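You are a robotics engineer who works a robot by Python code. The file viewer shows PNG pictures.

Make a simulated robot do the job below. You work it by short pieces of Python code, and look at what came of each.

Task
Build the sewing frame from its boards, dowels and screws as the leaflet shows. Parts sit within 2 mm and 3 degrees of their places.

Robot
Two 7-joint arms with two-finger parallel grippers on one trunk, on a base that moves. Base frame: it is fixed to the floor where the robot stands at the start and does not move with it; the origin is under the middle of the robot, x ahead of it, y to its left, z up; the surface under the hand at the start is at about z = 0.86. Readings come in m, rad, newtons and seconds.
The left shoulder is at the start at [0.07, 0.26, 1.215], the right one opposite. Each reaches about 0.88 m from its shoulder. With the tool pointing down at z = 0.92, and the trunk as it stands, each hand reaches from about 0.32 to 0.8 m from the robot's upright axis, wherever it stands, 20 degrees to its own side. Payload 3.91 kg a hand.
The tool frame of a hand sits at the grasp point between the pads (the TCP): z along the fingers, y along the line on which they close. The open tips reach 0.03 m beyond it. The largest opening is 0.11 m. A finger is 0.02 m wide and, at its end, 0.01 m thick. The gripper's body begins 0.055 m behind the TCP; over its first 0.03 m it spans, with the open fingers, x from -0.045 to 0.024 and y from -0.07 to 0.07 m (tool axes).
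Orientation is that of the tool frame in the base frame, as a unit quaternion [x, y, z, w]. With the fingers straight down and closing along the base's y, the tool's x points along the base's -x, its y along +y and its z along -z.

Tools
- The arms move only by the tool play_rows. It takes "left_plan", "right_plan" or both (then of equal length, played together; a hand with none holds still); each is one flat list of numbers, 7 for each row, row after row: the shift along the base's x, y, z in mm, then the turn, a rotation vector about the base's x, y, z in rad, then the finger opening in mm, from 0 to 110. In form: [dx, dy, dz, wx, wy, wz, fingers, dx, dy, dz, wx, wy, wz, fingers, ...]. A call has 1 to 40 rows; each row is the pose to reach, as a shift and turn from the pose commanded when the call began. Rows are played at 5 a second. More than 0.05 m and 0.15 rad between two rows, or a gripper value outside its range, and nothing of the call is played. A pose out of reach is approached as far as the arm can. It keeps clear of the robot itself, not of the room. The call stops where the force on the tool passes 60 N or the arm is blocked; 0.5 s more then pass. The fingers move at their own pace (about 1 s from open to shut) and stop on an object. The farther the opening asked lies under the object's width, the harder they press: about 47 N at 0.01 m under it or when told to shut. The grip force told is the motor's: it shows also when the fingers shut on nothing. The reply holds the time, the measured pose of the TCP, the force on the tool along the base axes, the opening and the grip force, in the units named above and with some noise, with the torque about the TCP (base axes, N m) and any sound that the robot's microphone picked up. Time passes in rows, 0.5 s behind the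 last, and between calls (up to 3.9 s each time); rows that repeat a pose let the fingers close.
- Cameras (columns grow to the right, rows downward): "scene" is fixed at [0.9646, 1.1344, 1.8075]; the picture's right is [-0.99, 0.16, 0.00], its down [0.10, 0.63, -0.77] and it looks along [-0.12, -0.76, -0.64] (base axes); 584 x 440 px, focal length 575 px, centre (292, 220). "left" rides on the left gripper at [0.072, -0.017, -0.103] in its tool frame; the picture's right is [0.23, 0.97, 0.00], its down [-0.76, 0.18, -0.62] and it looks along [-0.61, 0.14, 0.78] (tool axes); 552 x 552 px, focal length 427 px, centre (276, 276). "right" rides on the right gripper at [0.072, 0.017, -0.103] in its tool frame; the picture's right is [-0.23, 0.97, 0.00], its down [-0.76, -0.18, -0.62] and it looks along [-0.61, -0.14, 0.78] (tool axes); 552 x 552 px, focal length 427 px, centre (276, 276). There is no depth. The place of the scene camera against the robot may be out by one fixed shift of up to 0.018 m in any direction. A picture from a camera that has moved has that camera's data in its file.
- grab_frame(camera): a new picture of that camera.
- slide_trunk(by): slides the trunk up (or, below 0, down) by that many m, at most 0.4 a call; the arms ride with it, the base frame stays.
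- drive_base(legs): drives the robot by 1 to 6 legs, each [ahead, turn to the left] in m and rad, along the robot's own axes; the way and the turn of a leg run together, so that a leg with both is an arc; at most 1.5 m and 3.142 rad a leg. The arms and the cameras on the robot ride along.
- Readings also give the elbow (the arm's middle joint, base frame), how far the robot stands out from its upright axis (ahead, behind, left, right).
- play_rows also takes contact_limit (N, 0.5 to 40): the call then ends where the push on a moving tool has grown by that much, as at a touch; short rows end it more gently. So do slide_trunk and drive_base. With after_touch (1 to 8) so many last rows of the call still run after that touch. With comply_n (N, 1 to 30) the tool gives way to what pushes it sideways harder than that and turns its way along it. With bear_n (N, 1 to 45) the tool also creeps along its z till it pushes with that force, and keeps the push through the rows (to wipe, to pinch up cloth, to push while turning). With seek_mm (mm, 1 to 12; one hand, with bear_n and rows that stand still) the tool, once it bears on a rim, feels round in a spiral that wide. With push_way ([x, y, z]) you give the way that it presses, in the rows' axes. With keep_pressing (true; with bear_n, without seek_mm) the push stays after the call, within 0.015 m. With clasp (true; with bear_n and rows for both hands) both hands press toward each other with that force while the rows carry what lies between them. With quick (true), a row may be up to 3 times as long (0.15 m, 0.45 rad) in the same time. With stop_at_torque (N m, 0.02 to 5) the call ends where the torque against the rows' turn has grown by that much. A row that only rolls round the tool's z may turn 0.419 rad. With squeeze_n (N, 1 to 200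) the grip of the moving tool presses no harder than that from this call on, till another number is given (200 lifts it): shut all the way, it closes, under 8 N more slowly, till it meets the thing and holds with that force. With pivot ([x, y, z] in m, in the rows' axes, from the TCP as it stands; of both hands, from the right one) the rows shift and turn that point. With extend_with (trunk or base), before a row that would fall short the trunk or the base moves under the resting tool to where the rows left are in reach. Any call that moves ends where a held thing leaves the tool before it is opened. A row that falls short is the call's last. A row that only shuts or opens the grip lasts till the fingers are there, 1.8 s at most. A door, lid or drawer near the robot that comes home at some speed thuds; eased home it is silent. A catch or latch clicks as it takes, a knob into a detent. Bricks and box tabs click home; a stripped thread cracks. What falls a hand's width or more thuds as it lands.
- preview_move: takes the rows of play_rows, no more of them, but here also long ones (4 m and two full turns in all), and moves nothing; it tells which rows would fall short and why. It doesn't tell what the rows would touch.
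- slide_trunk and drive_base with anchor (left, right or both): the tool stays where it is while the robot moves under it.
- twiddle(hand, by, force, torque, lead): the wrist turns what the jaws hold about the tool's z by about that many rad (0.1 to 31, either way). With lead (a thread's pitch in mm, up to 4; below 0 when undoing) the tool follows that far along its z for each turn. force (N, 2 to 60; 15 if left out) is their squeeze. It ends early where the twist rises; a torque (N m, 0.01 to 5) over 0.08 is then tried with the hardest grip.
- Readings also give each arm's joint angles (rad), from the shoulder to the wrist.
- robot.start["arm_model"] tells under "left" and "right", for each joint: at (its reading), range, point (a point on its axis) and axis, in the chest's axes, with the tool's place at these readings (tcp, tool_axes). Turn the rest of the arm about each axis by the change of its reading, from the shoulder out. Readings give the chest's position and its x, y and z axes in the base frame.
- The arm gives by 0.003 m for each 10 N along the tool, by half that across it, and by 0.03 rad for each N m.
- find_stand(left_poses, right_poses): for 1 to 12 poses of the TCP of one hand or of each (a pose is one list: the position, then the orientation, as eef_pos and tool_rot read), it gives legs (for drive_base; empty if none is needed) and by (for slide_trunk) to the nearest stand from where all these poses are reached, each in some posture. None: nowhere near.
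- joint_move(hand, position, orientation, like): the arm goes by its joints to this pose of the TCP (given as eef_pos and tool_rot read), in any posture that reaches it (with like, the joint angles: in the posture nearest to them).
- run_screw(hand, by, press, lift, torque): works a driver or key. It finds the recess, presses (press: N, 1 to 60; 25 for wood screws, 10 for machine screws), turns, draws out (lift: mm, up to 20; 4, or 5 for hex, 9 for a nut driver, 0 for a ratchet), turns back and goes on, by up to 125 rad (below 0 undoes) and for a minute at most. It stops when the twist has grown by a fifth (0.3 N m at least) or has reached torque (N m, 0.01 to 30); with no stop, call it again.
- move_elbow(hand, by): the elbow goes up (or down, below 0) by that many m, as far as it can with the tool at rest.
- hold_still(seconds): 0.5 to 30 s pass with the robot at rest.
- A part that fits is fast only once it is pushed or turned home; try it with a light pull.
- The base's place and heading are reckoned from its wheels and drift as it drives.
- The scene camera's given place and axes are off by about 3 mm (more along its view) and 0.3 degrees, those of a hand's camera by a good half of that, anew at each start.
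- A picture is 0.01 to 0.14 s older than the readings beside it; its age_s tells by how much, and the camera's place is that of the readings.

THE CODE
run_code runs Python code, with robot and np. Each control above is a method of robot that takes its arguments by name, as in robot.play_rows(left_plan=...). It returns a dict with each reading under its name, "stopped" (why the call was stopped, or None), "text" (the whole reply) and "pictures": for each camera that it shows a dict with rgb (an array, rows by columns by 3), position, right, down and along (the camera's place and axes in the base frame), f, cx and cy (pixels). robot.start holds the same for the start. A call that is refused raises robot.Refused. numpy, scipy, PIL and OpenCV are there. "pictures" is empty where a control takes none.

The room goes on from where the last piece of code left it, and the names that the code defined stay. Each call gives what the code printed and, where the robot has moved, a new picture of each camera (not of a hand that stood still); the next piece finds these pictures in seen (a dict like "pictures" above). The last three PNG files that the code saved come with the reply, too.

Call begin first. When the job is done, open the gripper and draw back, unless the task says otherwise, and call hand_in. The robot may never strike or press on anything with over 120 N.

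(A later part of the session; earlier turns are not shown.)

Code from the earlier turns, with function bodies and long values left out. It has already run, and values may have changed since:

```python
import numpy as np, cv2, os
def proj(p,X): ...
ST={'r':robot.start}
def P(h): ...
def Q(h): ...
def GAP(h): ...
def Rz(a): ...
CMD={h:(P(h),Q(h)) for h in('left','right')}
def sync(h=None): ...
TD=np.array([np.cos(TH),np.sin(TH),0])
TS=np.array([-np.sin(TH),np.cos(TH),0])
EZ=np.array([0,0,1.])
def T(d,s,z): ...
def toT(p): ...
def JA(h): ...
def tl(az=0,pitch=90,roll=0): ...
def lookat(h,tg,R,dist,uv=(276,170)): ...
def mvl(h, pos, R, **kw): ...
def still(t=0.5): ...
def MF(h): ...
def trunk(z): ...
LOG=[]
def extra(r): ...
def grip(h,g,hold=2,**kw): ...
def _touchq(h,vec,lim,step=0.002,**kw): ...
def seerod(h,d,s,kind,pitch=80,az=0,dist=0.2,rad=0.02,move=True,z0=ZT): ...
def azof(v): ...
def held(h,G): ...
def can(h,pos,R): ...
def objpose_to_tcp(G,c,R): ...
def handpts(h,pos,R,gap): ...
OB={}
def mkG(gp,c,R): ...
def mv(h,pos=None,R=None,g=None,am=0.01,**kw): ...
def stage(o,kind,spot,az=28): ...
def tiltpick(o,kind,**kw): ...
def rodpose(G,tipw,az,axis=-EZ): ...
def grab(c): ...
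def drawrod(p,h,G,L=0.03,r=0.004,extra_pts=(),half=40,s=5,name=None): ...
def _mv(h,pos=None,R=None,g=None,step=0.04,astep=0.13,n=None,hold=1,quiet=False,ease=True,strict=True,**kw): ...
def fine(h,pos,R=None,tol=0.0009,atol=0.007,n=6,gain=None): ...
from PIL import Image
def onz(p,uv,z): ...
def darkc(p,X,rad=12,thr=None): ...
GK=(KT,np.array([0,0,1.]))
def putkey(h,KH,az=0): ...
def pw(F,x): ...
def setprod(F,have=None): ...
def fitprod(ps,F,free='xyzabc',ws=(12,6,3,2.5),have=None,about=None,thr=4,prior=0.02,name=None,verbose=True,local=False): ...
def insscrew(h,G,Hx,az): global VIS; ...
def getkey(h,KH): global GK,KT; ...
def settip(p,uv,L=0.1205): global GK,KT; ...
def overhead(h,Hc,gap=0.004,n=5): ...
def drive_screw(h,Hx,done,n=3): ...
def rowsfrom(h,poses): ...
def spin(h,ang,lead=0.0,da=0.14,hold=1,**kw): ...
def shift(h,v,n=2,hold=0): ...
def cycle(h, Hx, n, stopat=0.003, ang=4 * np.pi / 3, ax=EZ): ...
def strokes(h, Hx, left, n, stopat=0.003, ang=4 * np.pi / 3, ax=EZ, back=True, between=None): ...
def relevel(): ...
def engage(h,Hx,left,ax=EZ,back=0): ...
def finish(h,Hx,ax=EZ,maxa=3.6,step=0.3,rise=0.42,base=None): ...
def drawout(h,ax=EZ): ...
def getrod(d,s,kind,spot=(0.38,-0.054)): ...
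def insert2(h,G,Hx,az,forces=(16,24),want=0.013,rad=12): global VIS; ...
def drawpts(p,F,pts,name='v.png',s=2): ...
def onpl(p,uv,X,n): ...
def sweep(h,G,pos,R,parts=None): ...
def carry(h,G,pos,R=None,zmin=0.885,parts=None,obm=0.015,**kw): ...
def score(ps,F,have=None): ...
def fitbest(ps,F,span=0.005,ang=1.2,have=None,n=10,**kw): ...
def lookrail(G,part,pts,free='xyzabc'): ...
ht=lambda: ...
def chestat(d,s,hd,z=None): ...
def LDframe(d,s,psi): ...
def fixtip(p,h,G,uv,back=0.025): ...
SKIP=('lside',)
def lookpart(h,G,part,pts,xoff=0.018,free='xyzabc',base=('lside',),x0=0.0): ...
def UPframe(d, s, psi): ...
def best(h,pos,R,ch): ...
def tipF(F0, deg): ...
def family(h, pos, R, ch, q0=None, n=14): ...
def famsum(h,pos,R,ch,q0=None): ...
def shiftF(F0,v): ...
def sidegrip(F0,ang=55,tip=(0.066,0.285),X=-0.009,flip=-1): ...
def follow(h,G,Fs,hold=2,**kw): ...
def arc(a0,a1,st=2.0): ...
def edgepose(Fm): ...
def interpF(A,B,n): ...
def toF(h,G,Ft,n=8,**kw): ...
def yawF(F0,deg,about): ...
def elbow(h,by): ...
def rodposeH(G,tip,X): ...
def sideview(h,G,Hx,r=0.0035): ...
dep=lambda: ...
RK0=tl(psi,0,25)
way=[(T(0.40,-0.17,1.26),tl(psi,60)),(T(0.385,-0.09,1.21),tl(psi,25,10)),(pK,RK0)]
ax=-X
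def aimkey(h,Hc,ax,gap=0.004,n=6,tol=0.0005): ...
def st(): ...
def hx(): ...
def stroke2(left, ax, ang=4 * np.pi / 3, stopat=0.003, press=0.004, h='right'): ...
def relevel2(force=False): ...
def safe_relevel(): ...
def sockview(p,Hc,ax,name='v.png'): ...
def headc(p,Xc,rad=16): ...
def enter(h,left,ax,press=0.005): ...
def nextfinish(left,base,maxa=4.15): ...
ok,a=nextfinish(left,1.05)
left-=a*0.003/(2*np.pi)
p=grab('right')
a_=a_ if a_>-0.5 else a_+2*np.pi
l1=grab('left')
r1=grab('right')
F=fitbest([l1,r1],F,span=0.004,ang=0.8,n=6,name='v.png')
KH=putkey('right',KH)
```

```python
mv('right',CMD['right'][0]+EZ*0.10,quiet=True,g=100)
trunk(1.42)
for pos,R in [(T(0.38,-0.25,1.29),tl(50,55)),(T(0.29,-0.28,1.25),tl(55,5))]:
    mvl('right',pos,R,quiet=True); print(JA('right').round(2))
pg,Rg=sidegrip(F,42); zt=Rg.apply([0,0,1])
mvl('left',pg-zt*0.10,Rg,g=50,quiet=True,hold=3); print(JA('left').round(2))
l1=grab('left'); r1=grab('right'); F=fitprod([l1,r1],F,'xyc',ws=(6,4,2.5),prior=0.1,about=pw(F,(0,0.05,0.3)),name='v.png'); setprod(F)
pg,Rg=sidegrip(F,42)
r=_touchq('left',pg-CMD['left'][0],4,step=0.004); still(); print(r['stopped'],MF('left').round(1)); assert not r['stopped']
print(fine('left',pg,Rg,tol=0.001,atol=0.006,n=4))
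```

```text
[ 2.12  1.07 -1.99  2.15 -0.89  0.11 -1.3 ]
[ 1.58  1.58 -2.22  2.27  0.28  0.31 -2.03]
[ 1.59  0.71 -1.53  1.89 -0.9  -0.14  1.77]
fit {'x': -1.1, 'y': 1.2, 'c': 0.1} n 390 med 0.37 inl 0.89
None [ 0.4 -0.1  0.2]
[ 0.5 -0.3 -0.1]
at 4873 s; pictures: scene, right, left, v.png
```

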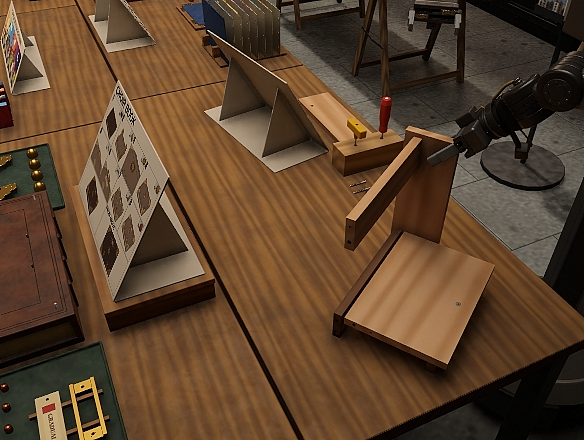

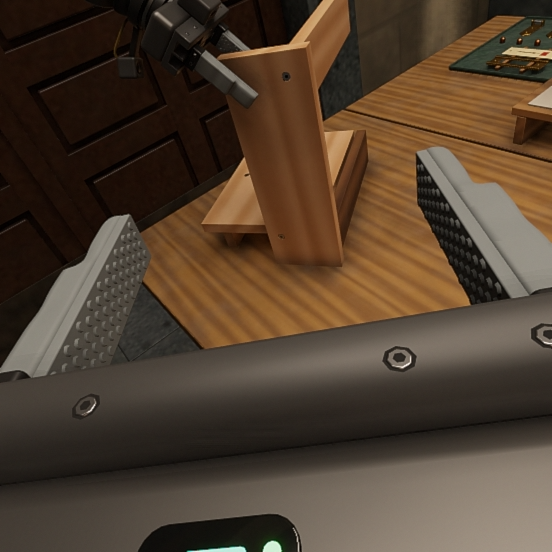

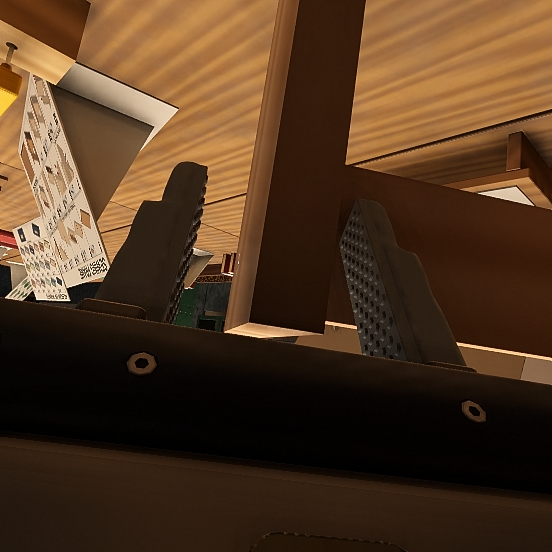

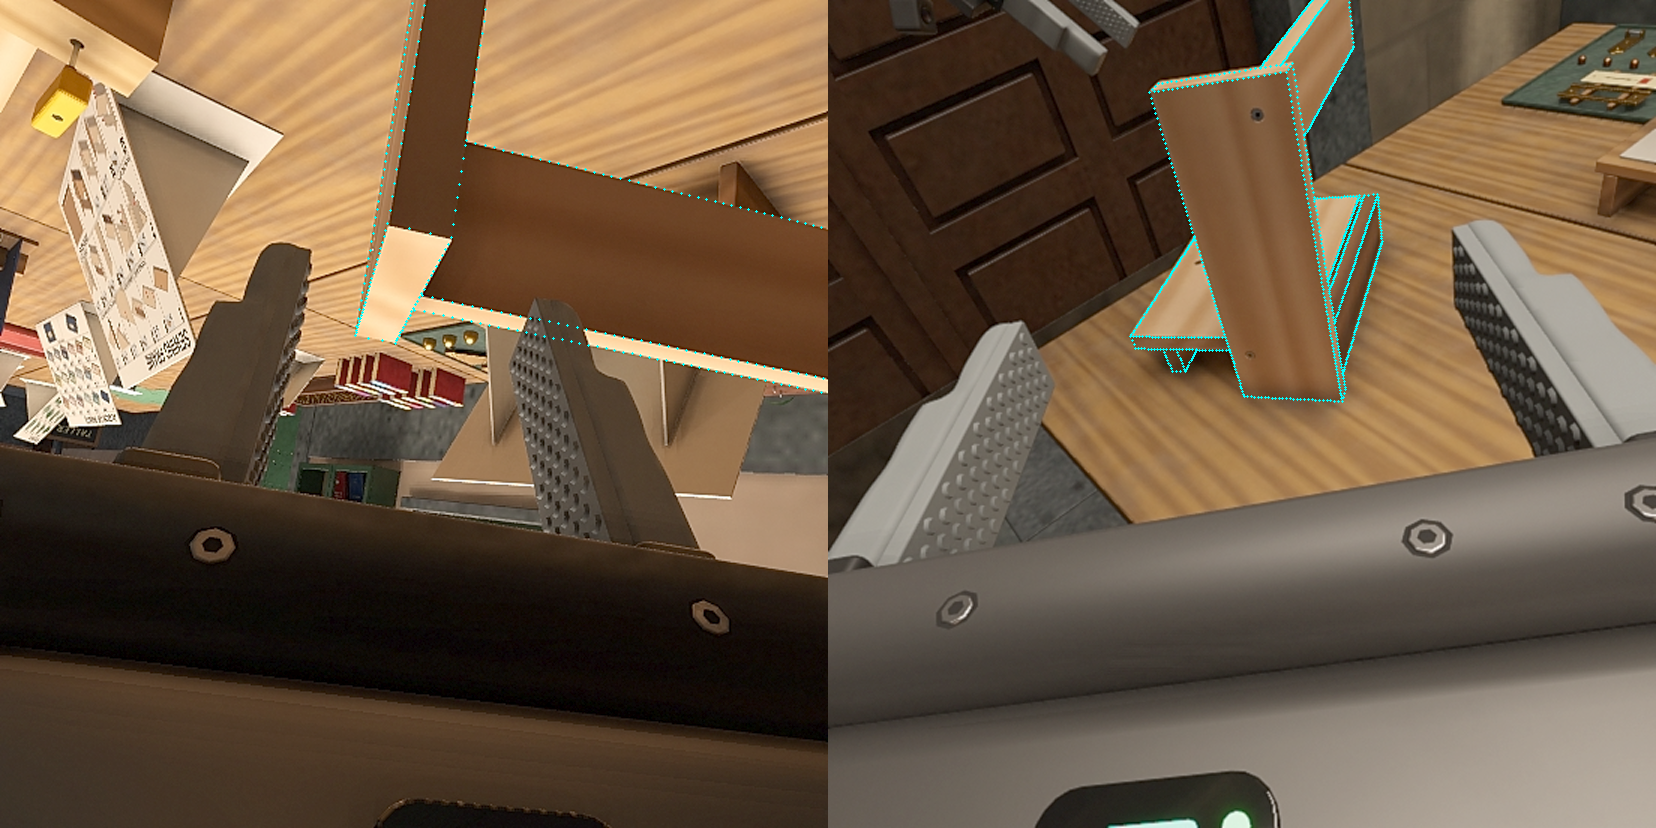

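```python
print(grip('left',0,hold=4)); still(); sync('left'); print(MF('left').round(1),toT(ST['r']['left_wrist_torque']).round(2))
Gs=mkG((P('left'),Q('left')),*F); F0=tipF(F,-90)
def check(name=None):
    r1=grab('right'); Fh=held('left',Gs); Fm=fitprod([r1],Fh,'xyzabc',ws=(10,5,2.5),prior=0.1,about=pw(Fh,(0,0.05,0.3)),name=name,local=True); return (Fm,)+edgepose(Fm)
follow('left',Gs,[tipF(F0,a) for a in arc(90,80,1.2)])
follow('left',Gs,[tipF(F0,a) for a in arc(80,62,2)])
Fm,F0,a0=check('v.png')
```

```text
0.0178
[ 2.5 -0.   1.5] [-0.06 -0.   -0.05]
stop None  | err [ 1.7  3.4 -1.2] [-0.5  0.4 -0.1] F [5.1 1.3 3.1] T [-0.23  0.21 -0.19] gap 0.0178 J [ 1.48  0.48 -1.64  1.87 -0.8  -0.49  1.73]
stop None  | err [-2.3  1.5 -0.6] [-0.1  0.2 -0.1] F [2.7 1.5 0.9] T [-0.28 -0.14 -0.3 ] gap 0.0178 J [ 1.48  0.17 -1.8   2.05 -1.14 -1.02  2.15]
fit {'x': 2.1, 'y': -1.5, 'z': -0.5, 'a': 0.3, 'b': -0.0, 'c': 0.1} n 256 med 0.24 inl 0.98
corners [0.546  0.0352 0.8592] [0.4803 0.1265 0.8597] az 125.8 tilt 62.2
at 4881 s; pictures: scene, left, v.png
```

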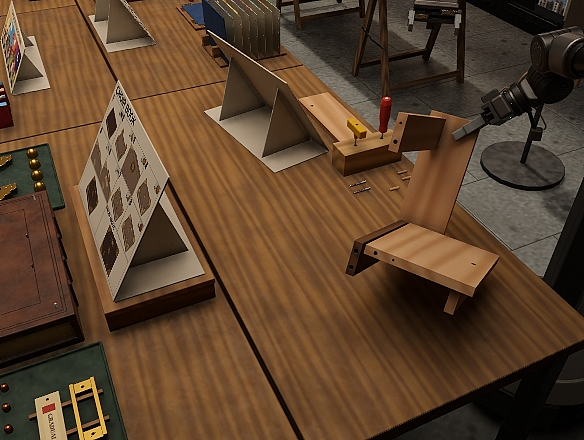

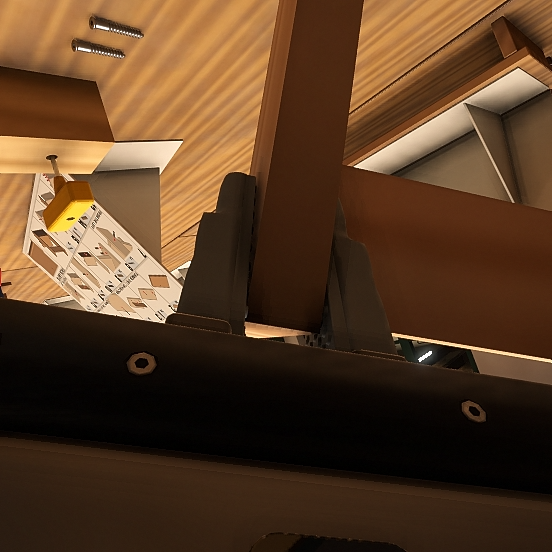

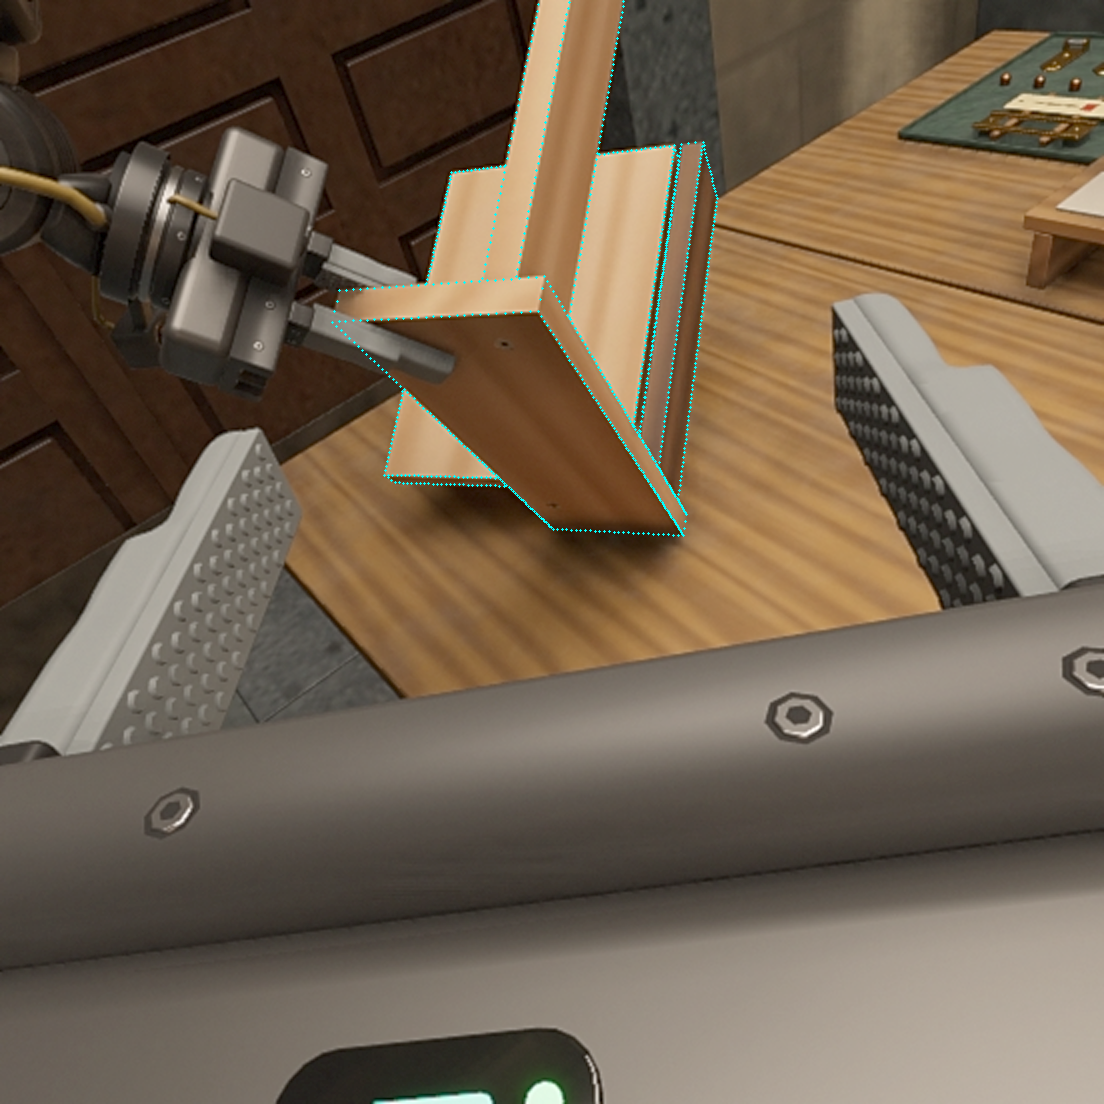

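```python
Fa=tipF(F0,62); cb=pw(Fa,(-0.018,0.108,0)); need=88-azof(F0[1].apply([0,1,0]))
follow('left',Gs,[yawF(Fa,a,cb) for a in arc(0,need,2.5)])
Fm,F0,a0=check()
follow('left',Gs,[tipF(F0,a) for a in arc(a0,42,2)])
Fm,F0,a0=check('v.png')
```

```text
stop None  | err [-0.4 -0.7  0.5] [-0.3  0.5 -0.3] F [ 1.5 -1.6  1.9] T [-0.12  0.36 -0.25] gap 0.0178 J [ 1.38  0.73 -1.75  2.18 -0.48 -0.42  0.87]
fit {'x': 0.0, 'y': -1.4, 'z': 1.1, 'a': 0.3, 'b': 0.2, 'c': 0.1} n 303 med 0.26 inl 0.97
corners [0.4744 0.0119 0.8602] [0.4786 0.1244 0.86  ] az 87.9 tilt 62.7
stop None  | err [-0.7  0.4 -1.7] [ 0.  -0.1  0. ] F [ 5.6 -0.5  0.1] T [-0.02 -0.14 -0.09] gap 0.0178 J [ 0.69  0.8  -1.64  2.34  0.24 -0.76 -0.28]
fit {'x': 0.5, 'y': -0.4, 'z': 0.6, 'a': 0.4, 'b': -0.1, 'c': 0.2} n 302 med 0.23 inl 0.99
corners [0.4738 0.0133 0.8592] [0.4775 0.1257 0.8595] az 88.1 tilt 42.0
at 4889 s; pictures: scene, left, v.png
```

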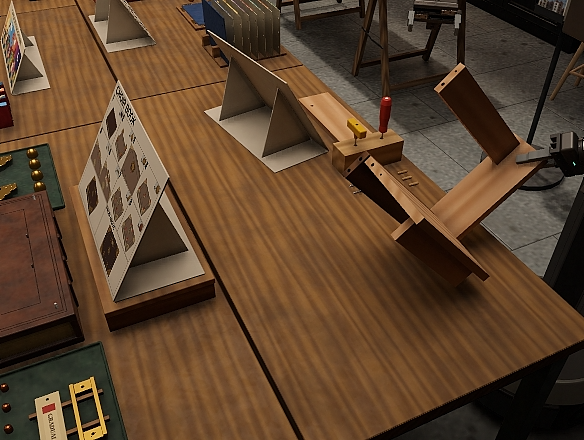

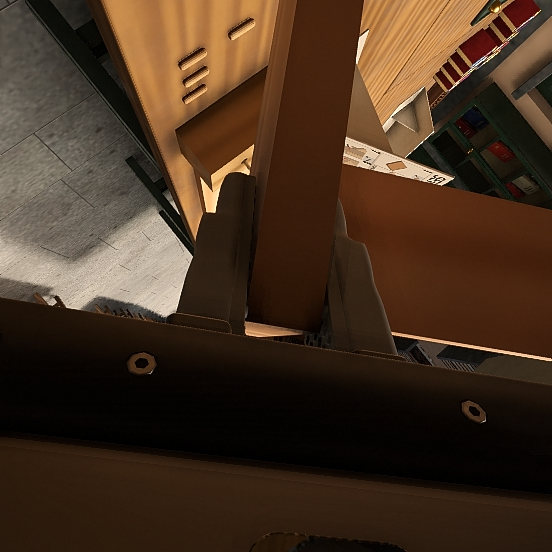

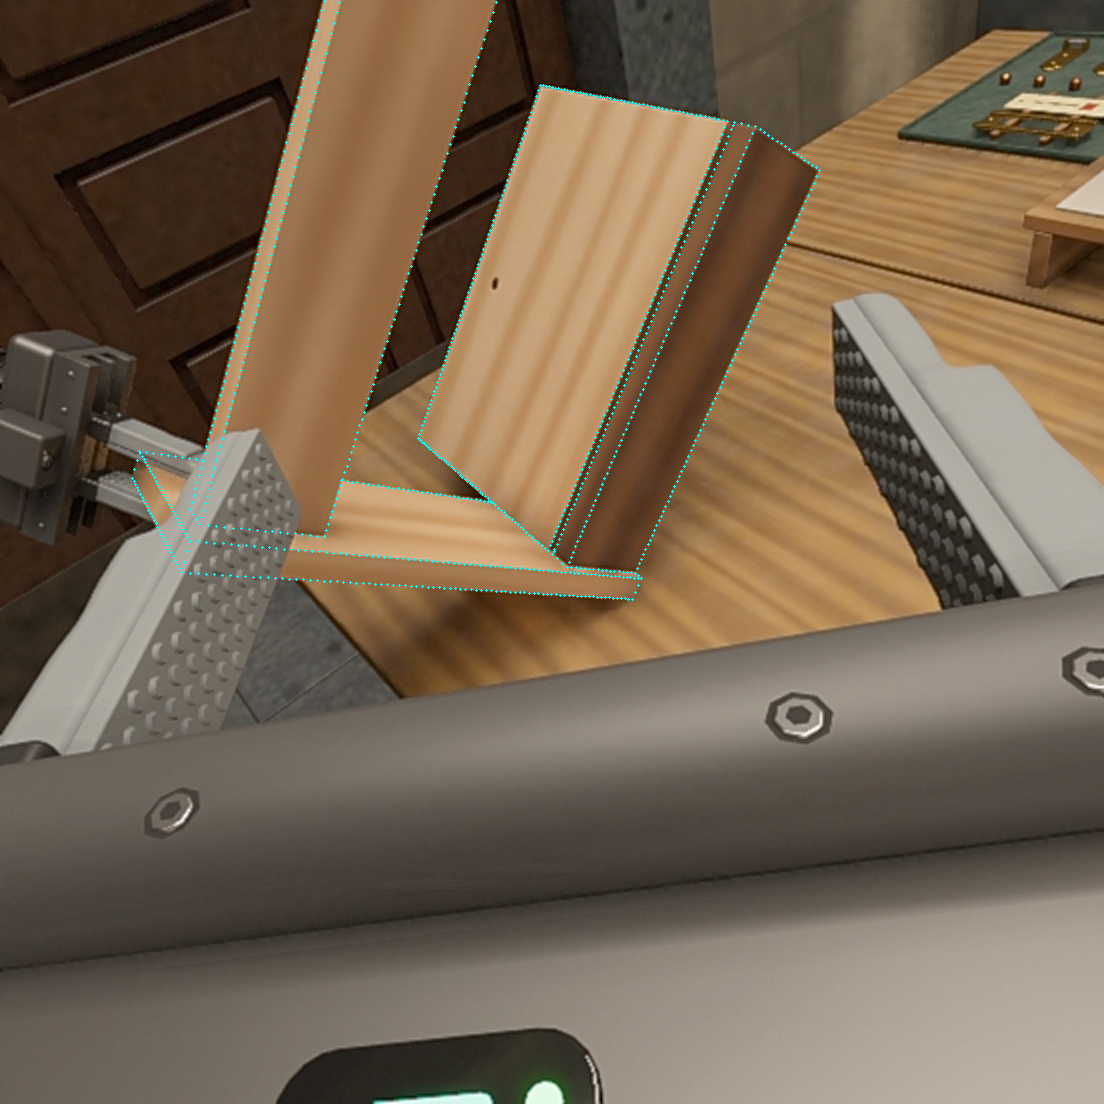

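```python
v=T(0.558,0.138,0)-pw(F0,(-0.018,0.1125,0)); v[2]=0; print(toT(v))
follow('left',Gs,[shiftF(tipF(F0,42-17*f),v*f) for f in arc(0,1,0.06)])
Fm,F0,a0=check(); Fa=tipF(F0,25); cb=pw(Fa,(-0.018,0.108,0)); need=75-azof(F0[1].apply([0,1,0]))
follow('left',Gs,[yawF(Fa,a,cb) for a in arc(0,need,1.5)])
Fm,F0,a0=check('v.png')
```

```text
[0.0805 0.0123 0.    ]
stop None  | err [-6.8 -0.1 -2.1] [-0.  -0.  -0.5] F [-6.1 -0.8  0.8] T [ 0.   -0.17 -0.1 ] gap 0.0178 J [ 0.47  0.75 -1.63  2.01  0.54 -0.32 -0.7 ]
fit {'x': 1.7, 'y': 0.1, 'z': 0.2, 'a': 0.4, 'b': 0.0, 'c': -0.2} n 313 med 0.16 inl 0.96
corners [0.5475 0.0242 0.8593] [0.5517 0.1366 0.8598] az 87.8 tilt 25.1
stop None  | err [ 1.1 -0.5 -1.7] [-0.1  0.1 -0.6] F [ 2.5 -1.7 -0.1] T [ 0.01 -0.08 -0.23] gap 0.0178 J [ 0.62  0.94 -1.69  1.95  0.31  0.01 -0.54]
fit {'x': 0.8, 'y': 0.2, 'z': 4.3, 'a': 0.4, 'b': -0.0, 'c': -0.3} n 297 med 0.18 inl 0.95
corners [0.5204 0.0276 0.8606] [0.5502 0.1361 0.8611] az 74.7 tilt 25.0
at 4897 s; pictures: scene, left, v.png
```

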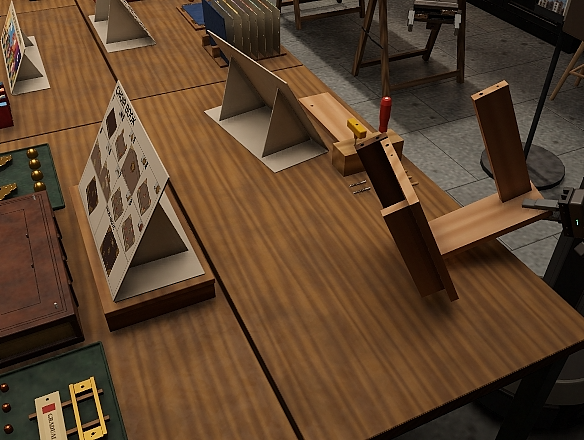

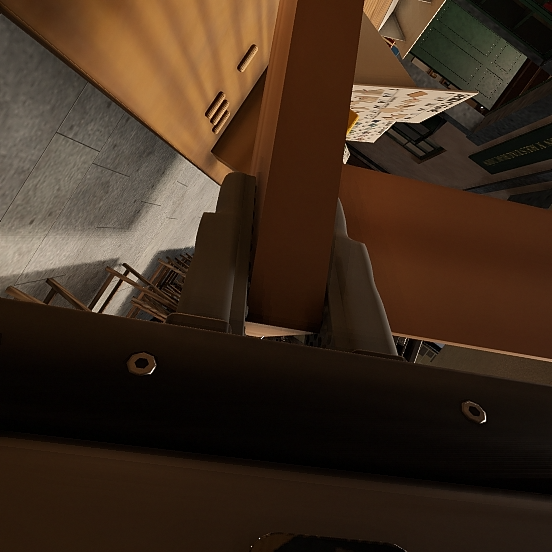

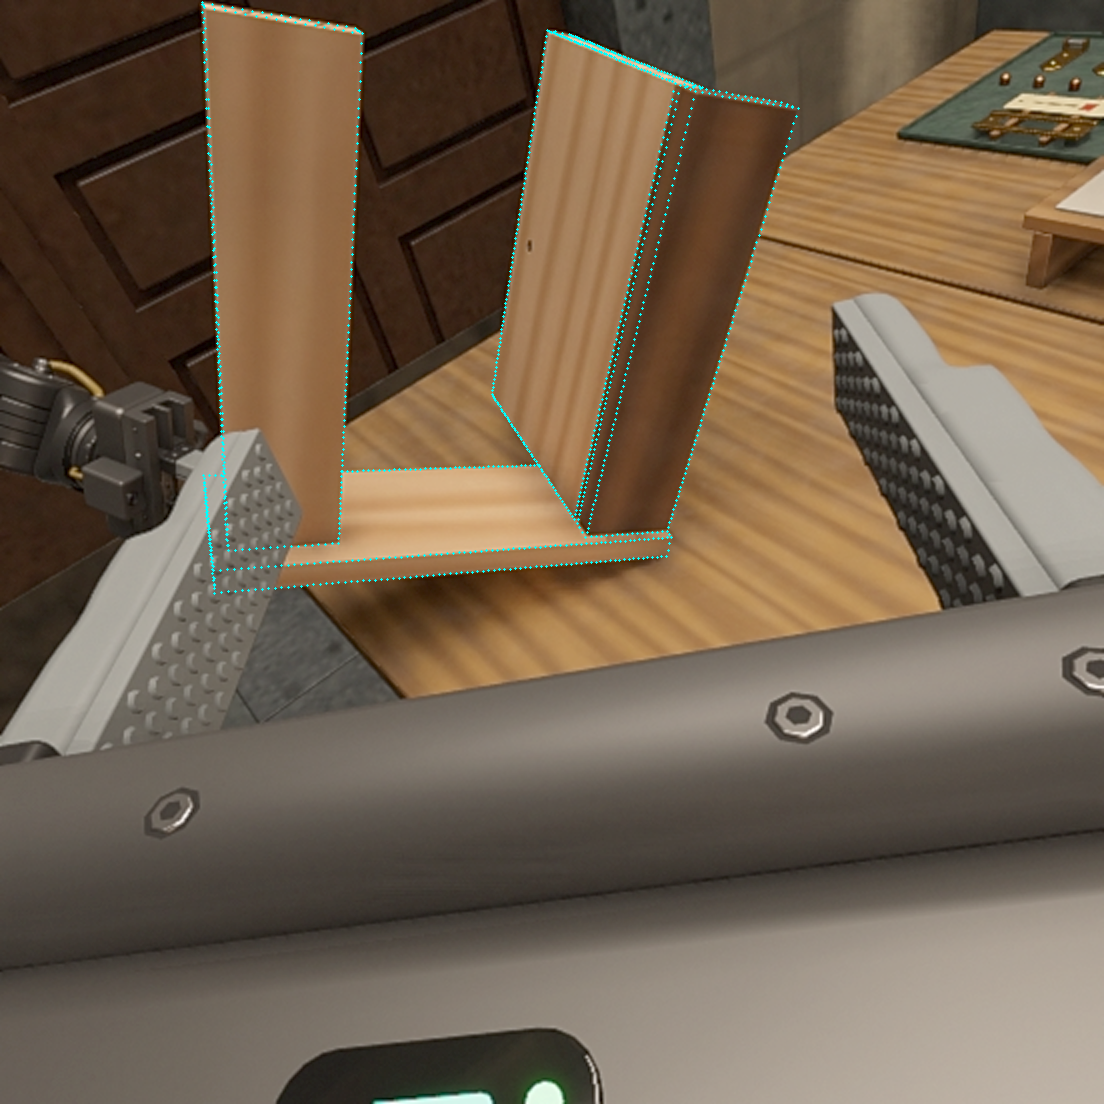

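```python
F0,a0=edgepose(held('left',Gs)); v=Rz(-15).apply(TD)*0.010
follow('left',Gs,[shiftF(tipF(F0,25-17*f),v*min(1,f*2)) for f in arc(0,1,0.1)])
F0,a0=edgepose(held('left',Gs))
p_,R_=objpose_to_tcp(Gs,*F0); Y_=toT(handpts('left',p_,R_,0.05)); lowm=Y_[:,2]<0.875; print('edge margin',((0.303-0.033*Y_[lowm,1])-Y_[lowm,0]).min())
follow('left',Gs,[tipF(F0,a) for a in arc(8,1.5,1.0)])
r=_touchq('left',[0,0,-0.012],4.5,step=0.001); still(); print(r['stopped'],MF('left').round(1),toT(ST['r']['left_wrist_torque']).round(2)); edgepose(held('left',Gs))
```

```text
corners [0.523  0.0244 0.8584] [0.5532 0.1328 0.8581] az 74.4 tilt 25.0
stop None  | err [-2.9  1.1 -1.5] [-0.2 -0.1 -0. ] F [-2.6  1.   0.1] T [ 0.02 -0.1   0.08] gap 0.0178 J [ 0.37  0.75 -1.66  1.51  0.62  0.43 -0.75]
corners [0.5298 0.0227 0.8596] [0.5601 0.131  0.8593] az 74.4 tilt 7.8
edge margin 0.017222475460048015
stop None  | err [ 0.2 -1.2 -2.3] [-0.  -0.3  0.1] F [ 3.3 -0.1 -0.1] T [-0.03 -0.21  0.04] gap 0.0178 J [ 0.29  0.63 -1.6   1.25  0.72  0.62 -0.75]
stopped in row 12 (left hand): the force on the tool changed by as much as was asked; the commanded pose now lies on the row's line, as far along as the tool got [ 0.9 -0.1 -0.4] [-0.84 -0.95  0.08]
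corners [0.5292 0.0228 0.8599] [0.5595 0.1311 0.8596] az 74.3 tilt 0.1
at 4906 s; pictures: scene, left
```

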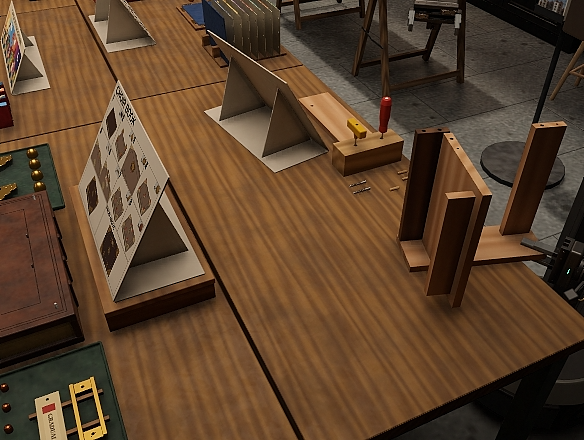

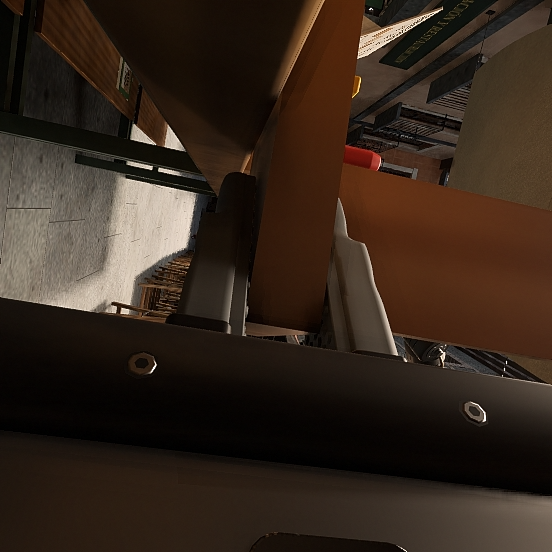

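```python
F,_=edgepose(held('left',Gs))
sync('left'); grip('left',28,hold=1); grip('left',50,hold=1); still(); sync('left'); print(MF('left').round(1))
zt=Q('left').apply([0,0,1]); zt[2]=0; _mv('left',CMD['left'][0]-zt*0.11,step=0.02,quiet=True,hold=2); setprod(F)
mv('left',CMD['left'][0]+EZ*0.12+TS*0.03,quiet=True,floor=0.7); print(JA('left').round(2),toT(P('left')))
for pos,R in [(T(0.36,-0.15,1.32),tl(55,45)),(T(0.40,-0.02,1.33),tl(60,62))]:
    mvl('right',pos,R,quiet=True,hold=3); print(JA('right').round(2))
r1=grab('right'); F=fitbest([r1],F,n=6,name='v.png'); setprod(F)
```

```text
corners [0.5292 0.0228 0.8599] [0.5595 0.1311 0.8596] az 74.3 tilt 0.1
[-0.3  0.  -0.2]
[ 0.25  1.1  -1.63  1.72  0.75  0.65 -0.79] [0.1955 0.3133 0.9875]
[ 2.06  0.96 -1.88  2.31 -0.74 -0.05 -1.14]
[ 2.09  0.41 -1.83  1.93 -0.92  0.18 -0.98]
fit {'x': 0.0, 'y': 0.0, 'c': 0.0} n 226 med 0.45 inl 0.86
scores [147, 147, 147, 146, 146, 146] origin [0.5289 0.0237 0.878 ] az 74.47
at 4918 s; pictures: scene, right, left, v.png
```

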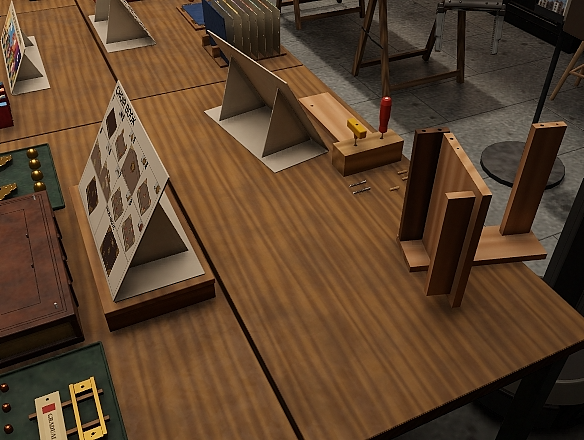

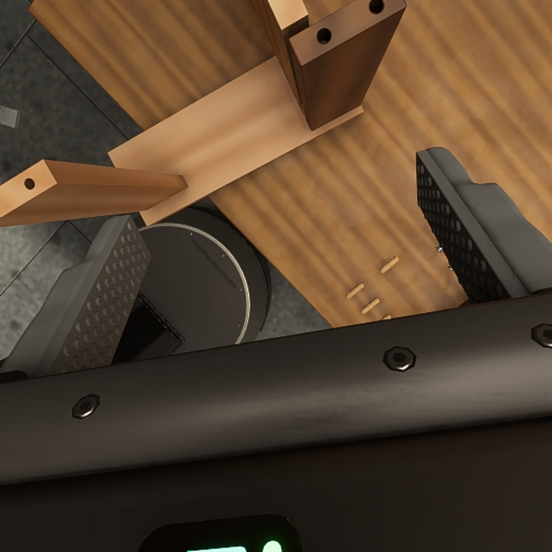

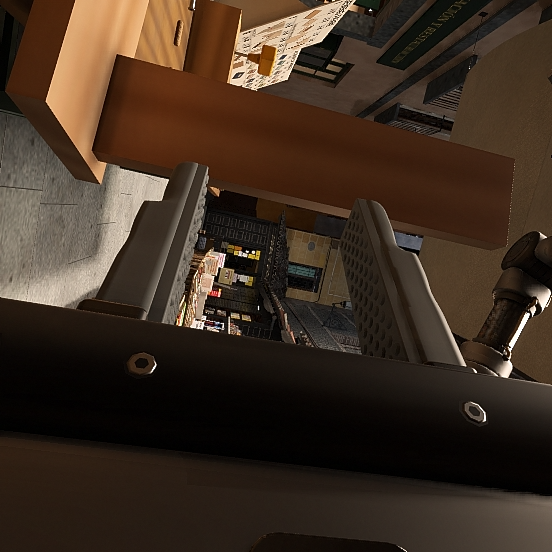

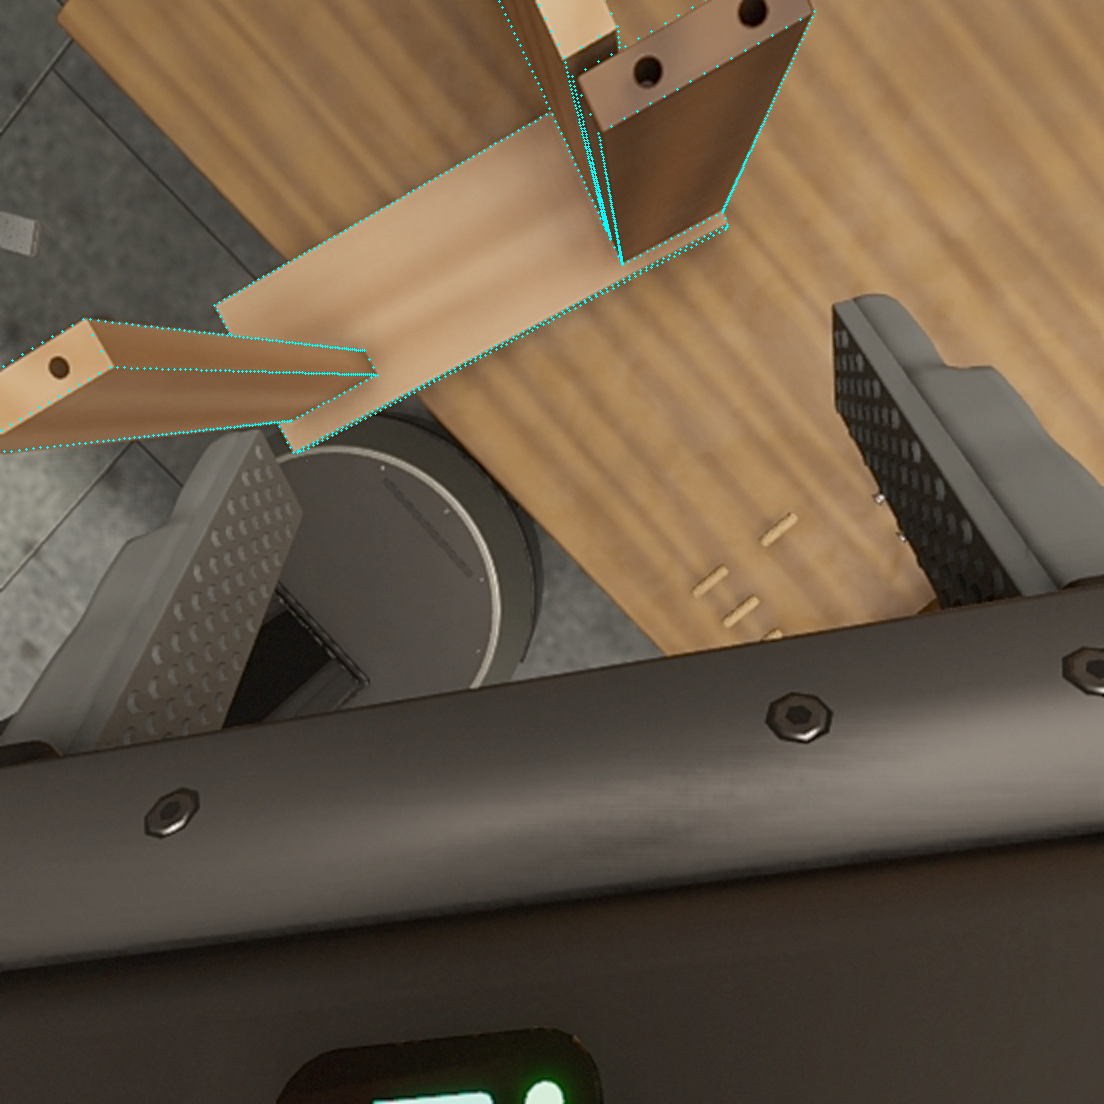

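```python
HOLES={'bar':(0.029,0.268),'bed':(0.0543,0.061),'r1':(0.0175,0.016),'r2':(0.0175,0.050)}
Hc_=pw(F,(0.3,0.05,0.06)); R=tl(20,70); mvl('right',lookat('right',Hc_,R,0.26,(276,130)),R,quiet=True,hold=3); r1=grab('right'); print(JA('right').round(2))
F=fitprod([r1],F,'xyc',ws=(4,2.5),prior=0.1,about=Hc_); setprod(F)
for k,v in HOLES.items():
    X0=pw(F,(0.3,)+v); uv=proj(r1,X0)
    if (uv>20).all() and (uv<[530,300]).all(): print(k,(F[1].inv().apply(onz(r1,darkc(r1,X0,12),X0[2])-X0)*1000).round(1))
drawpts(r1,F,[(0.3,)+v for v in HOLES.values()]+[(0.3,0.0903,0.061)])
Gd=(np.array([0.0145,0,0.0525]),np.array([0.643,0,0.766]))
print('G last',globals().get('G'),SKIP)
for k in ('bar','r1'):
    for az in (-60,-90,-120,-150):
        p_,R_=rodpose(Gd,pw(F,(0.3,)+HOLES[k]),az); print(k,az,famsum('right',p_,R_,None))
```

```text
[ 2.08 -0.06 -1.87  1.46 -1.16  0.22 -0.36]
fit {'x': -0.7, 'y': -0.8, 'c': -0.1} n 268 med 0.23 inl 0.94
bed [ 0.   0.5 -0.2]
r1 [ 0.  -0.1 -1.4]
r2 [ 0.  -0.3 -1.4]
G last (array([0.0093, 0.0015, 0.047 ]), array([0.6362, 0.061 , 0.7691])) ('lside',)
bar -60 best 0.62 [ 1.71  0.22 -1.75  1.83 -0.74  0.39  1.24] elbow z 1.47 ok z 1.37..1.59
bar -90 best 0.41 [ 1.52  0.27 -1.45  2.1  -1.01 -0.15  1.77] elbow z 1.41 ok z 1.35..1.62
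bar -120 best 0.23 [ 1.64  0.09 -1.55  2.28 -1.22 -0.56  2.63] elbow z 1.45 ok z 1.42..1.66
bar -150 best 0.09 [ 2.04 -0.31 -1.84  2.27 -1.3  -0.53 -2.61] elbow z 1.57
r1 -60 best 0.27 [ 1.72 -0.08 -2.29  0.59 -0.66  1.34  0.74] elbow z 1.46 ok z 1.43..1.47
r1 -90 best 0.66 [ 1.69  0.26 -1.79  1.2  -0.79  0.53  1.17] elbow z 1.46 ok z 1.39..1.53
r1 -120 best 0.74 [ 1.72  0.34 -1.8   1.57 -0.71 -0.01  1.79] elbow z 1.47 ok z 1.34..1.57
r1 -150 best 0.51 [ 1.74  0.22 -1.77  1.69 -0.96 -0.41  2.45] elbow z 1.48 ok z 1.16..1.59
at 4921 s; pictures: scene, right, v.png
```

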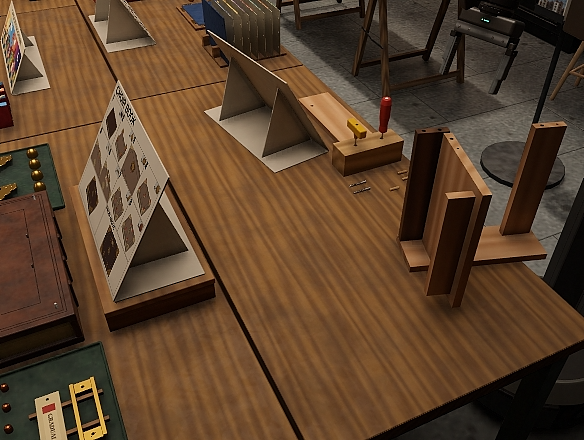

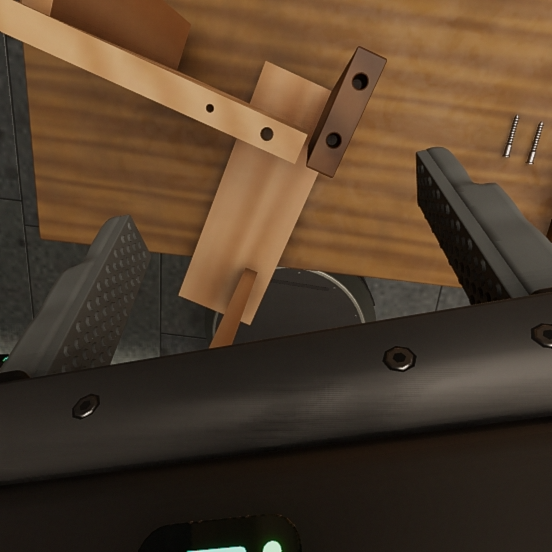

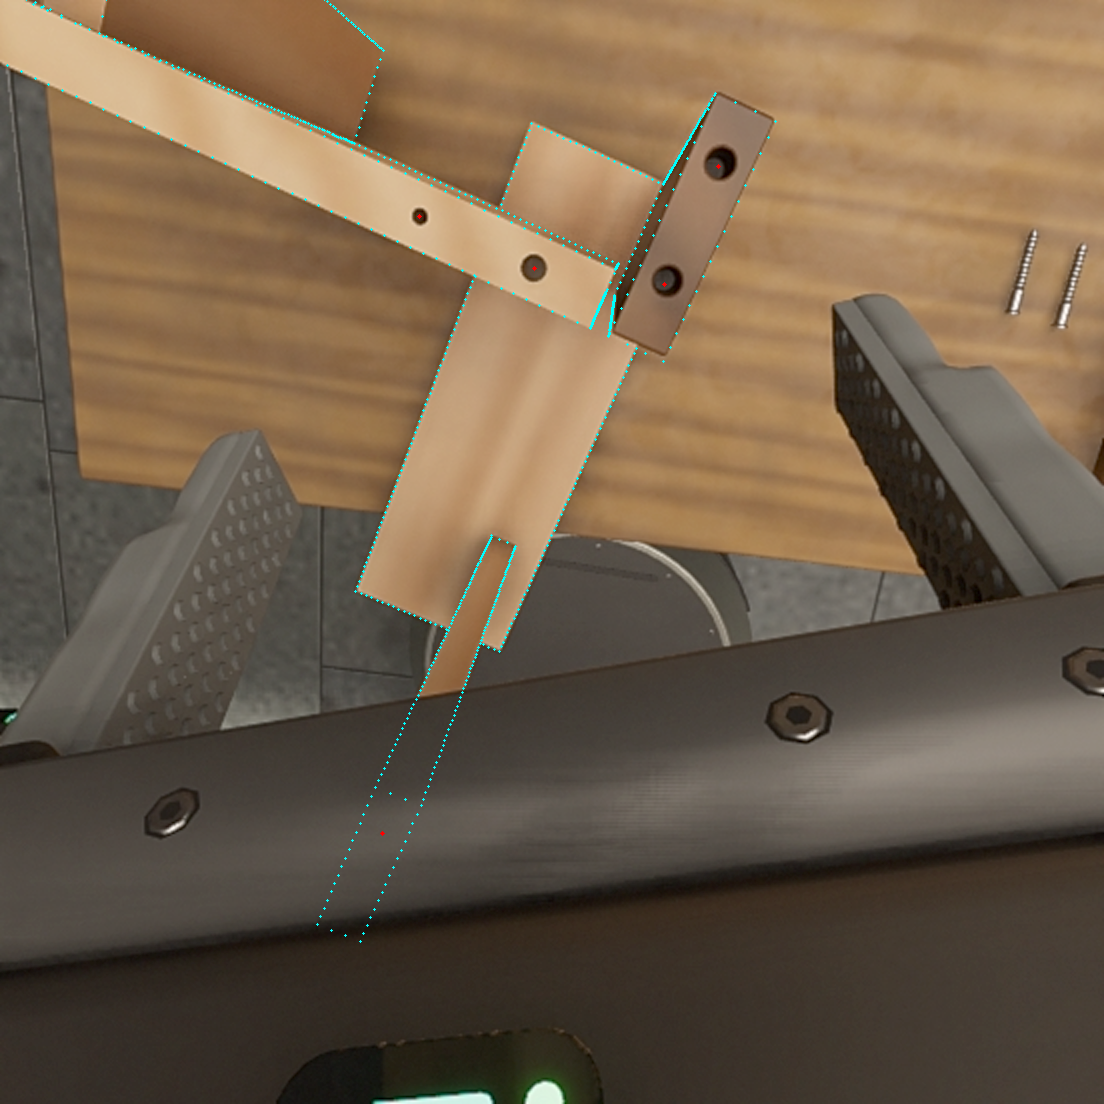

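```python
def holdbar(F,Xh=0.17):
    psiY=azof(F[1].apply([0,1,0])); R=tl(psiY-180,0,180)
    pre=pw(F,(Xh,0.15,0.285)); print(can('left',pre,R)); mvl('left',pre,R,g=100,quiet=True,hold=2); print(JA('left').round(2))
    mv('left',pw(F,(Xh,0.10,0.285)),R,quiet=True,hold=3); l1=grab('left')
    Fl=fitprod([l1],F,'xy',ws=(6,4,2.5),prior=0.3,about=pw(F,(Xh,0.029,0.285)),have=['bar','lside'],name='k.png')
    d=Fl[0]-F[0]; d=F[1].apply([0,0,1])*(d@F[1].apply([0,0,1])); assert np.linalg.norm(d)<0.005
    pb=pw(F,(Xh,0.040,0.285))+d
    r=_touchq('left',pb-CMD['left'][0],3,step=0.004); assert not r['stopped']; print(fine('left',pb,R,n=3))
    for g in (76,0): grip('left',g,hold=3)
    still(); sync('left'); print('left holds',GAP('left'),F[1].inv().apply(MF('left')).round(1),F[1].inv().apply(ST['r']['left_wrist_torque']).round(2))
holdbar(F); pL0,RL0=P('left'),Q('left')
mvl('right',T(0.40,-0.11,1.27),tl(0,75),quiet=True); mv('right',T(0.39,-0.11,1.08),quiet=True)
o=seerod('right',0.43,-0.153,'dowel',pitch=75,dist=0.22,rad=0.013); Image.fromarray(o['vis']).save('v.png')
```

```text
(True, 'every row is in reach')
[ 0.9   0.86 -1.62  1.4  -0.4   1.2   0.5 ]
fit {'x': 0.2, 'y': 0.6} n 67 med 0.22 inl 1.00
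[-1.3  0.4  1.4]
left holds 0.0697 [ 0.9  0.  -1.6] [ 0.06  0.03 -0.  ]
{'d': 0.4276, 's': -0.1542, 'a': 0.0, 'score': 44.1, 'z': 0.86}
at 4944 s; pictures: scene, right, left, k.png, v.png
```

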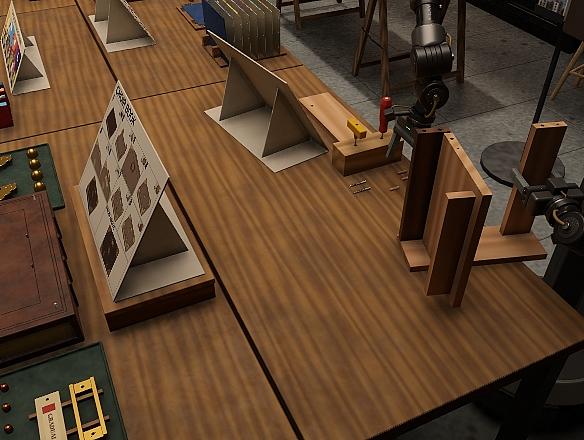

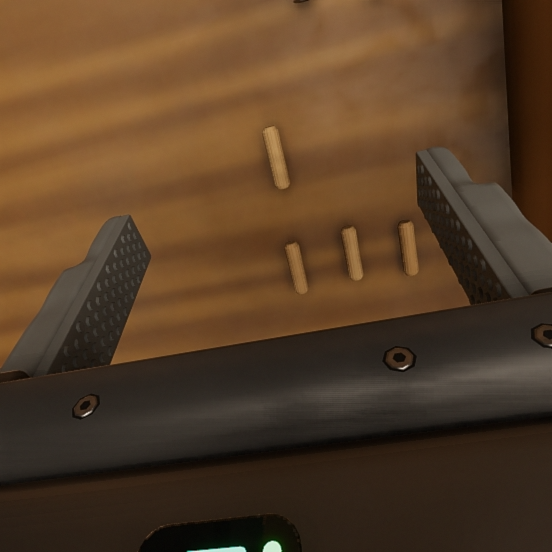

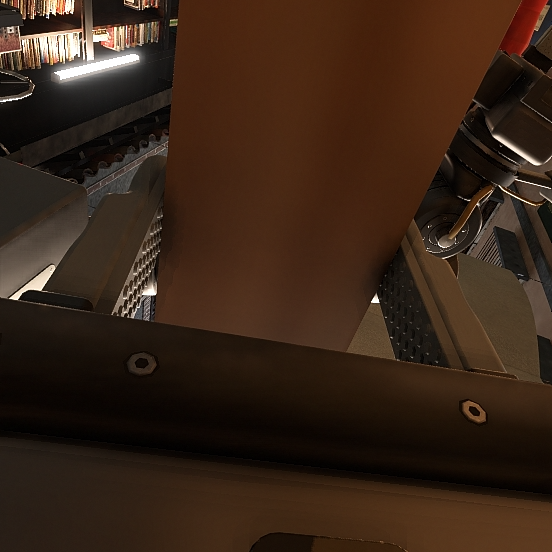

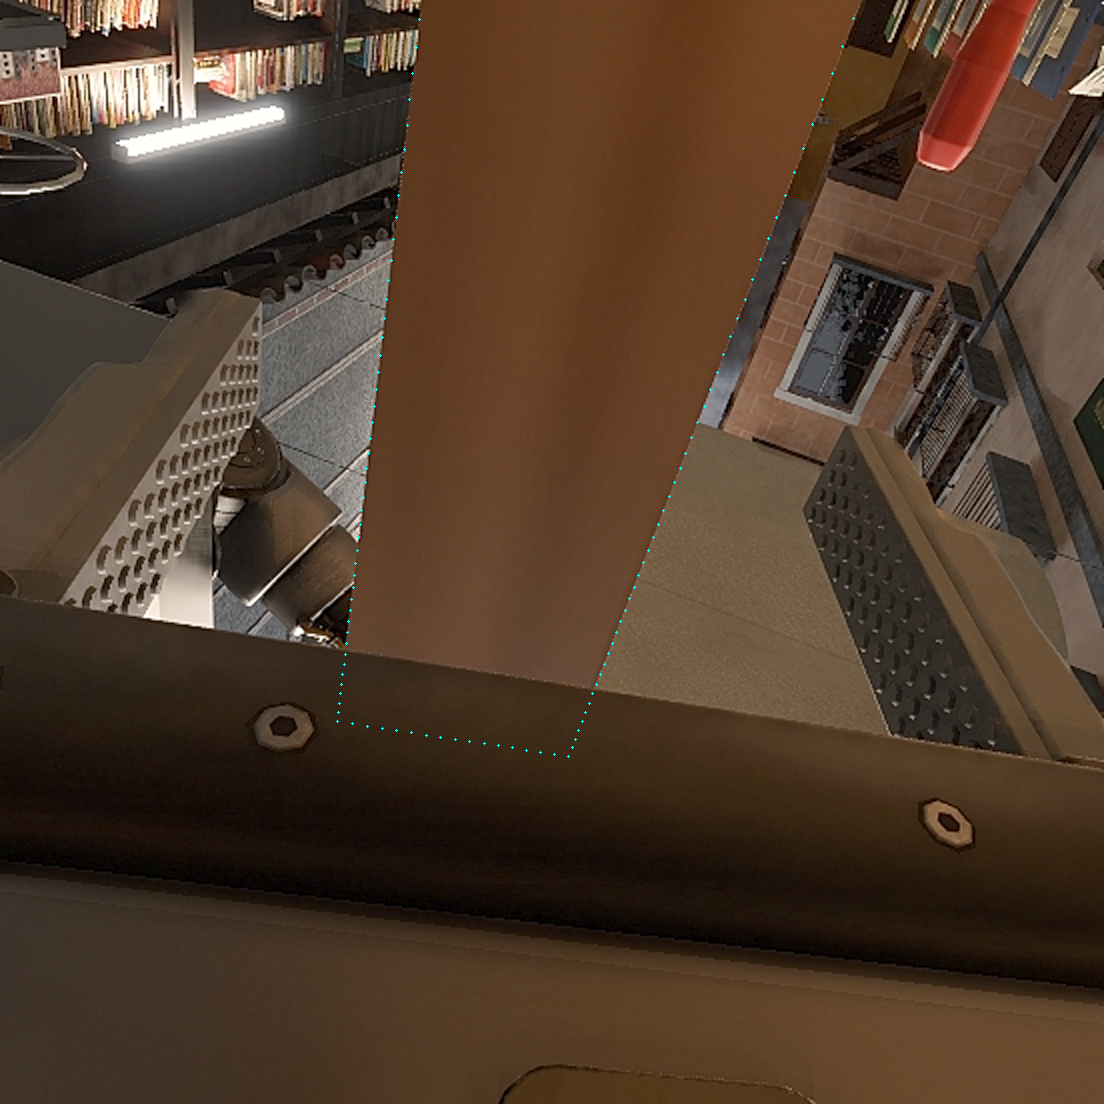

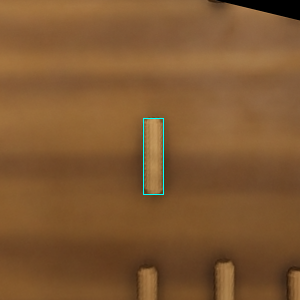

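```python
SPOT=(0.375,-0.072)
o=stage(o,'dowel',SPOT); assert o['score']>18
Gr=tiltpick(o,'dowel'); mv('right',CMD['right'][0]+T(0.0,-0.02,0.05),quiet=True); print(JA('right').round(2))
p=grab('right'); drawrod(p,'right',Gr,half=50,s=8,name='v.png'); print(proj(p,p['tool'][0]+p['tool'][1].apply(Gr[0])))
```

```text
pick: err [ 2.2  0.9 -0.2] tip z 0.8598 gap 0.0061 0.0061
place: gap 0.0061 tip z 0.8606
{'d': 0.3758, 's': -0.0732, 'a': 27.0, 'score': 45.9, 'z': 0.86}
lateral 1.1 tip z 0.8598 0.8609 gap 0.0062 tip [ 7.6  0.  46.4] [0.639 0.    0.769]
[ 0.69  0.75 -1.53  2.06  0.14 -0.94 -2.06]
[267.5416 169.2625]
at 4978 s; pictures: scene, right, left, v.png
```

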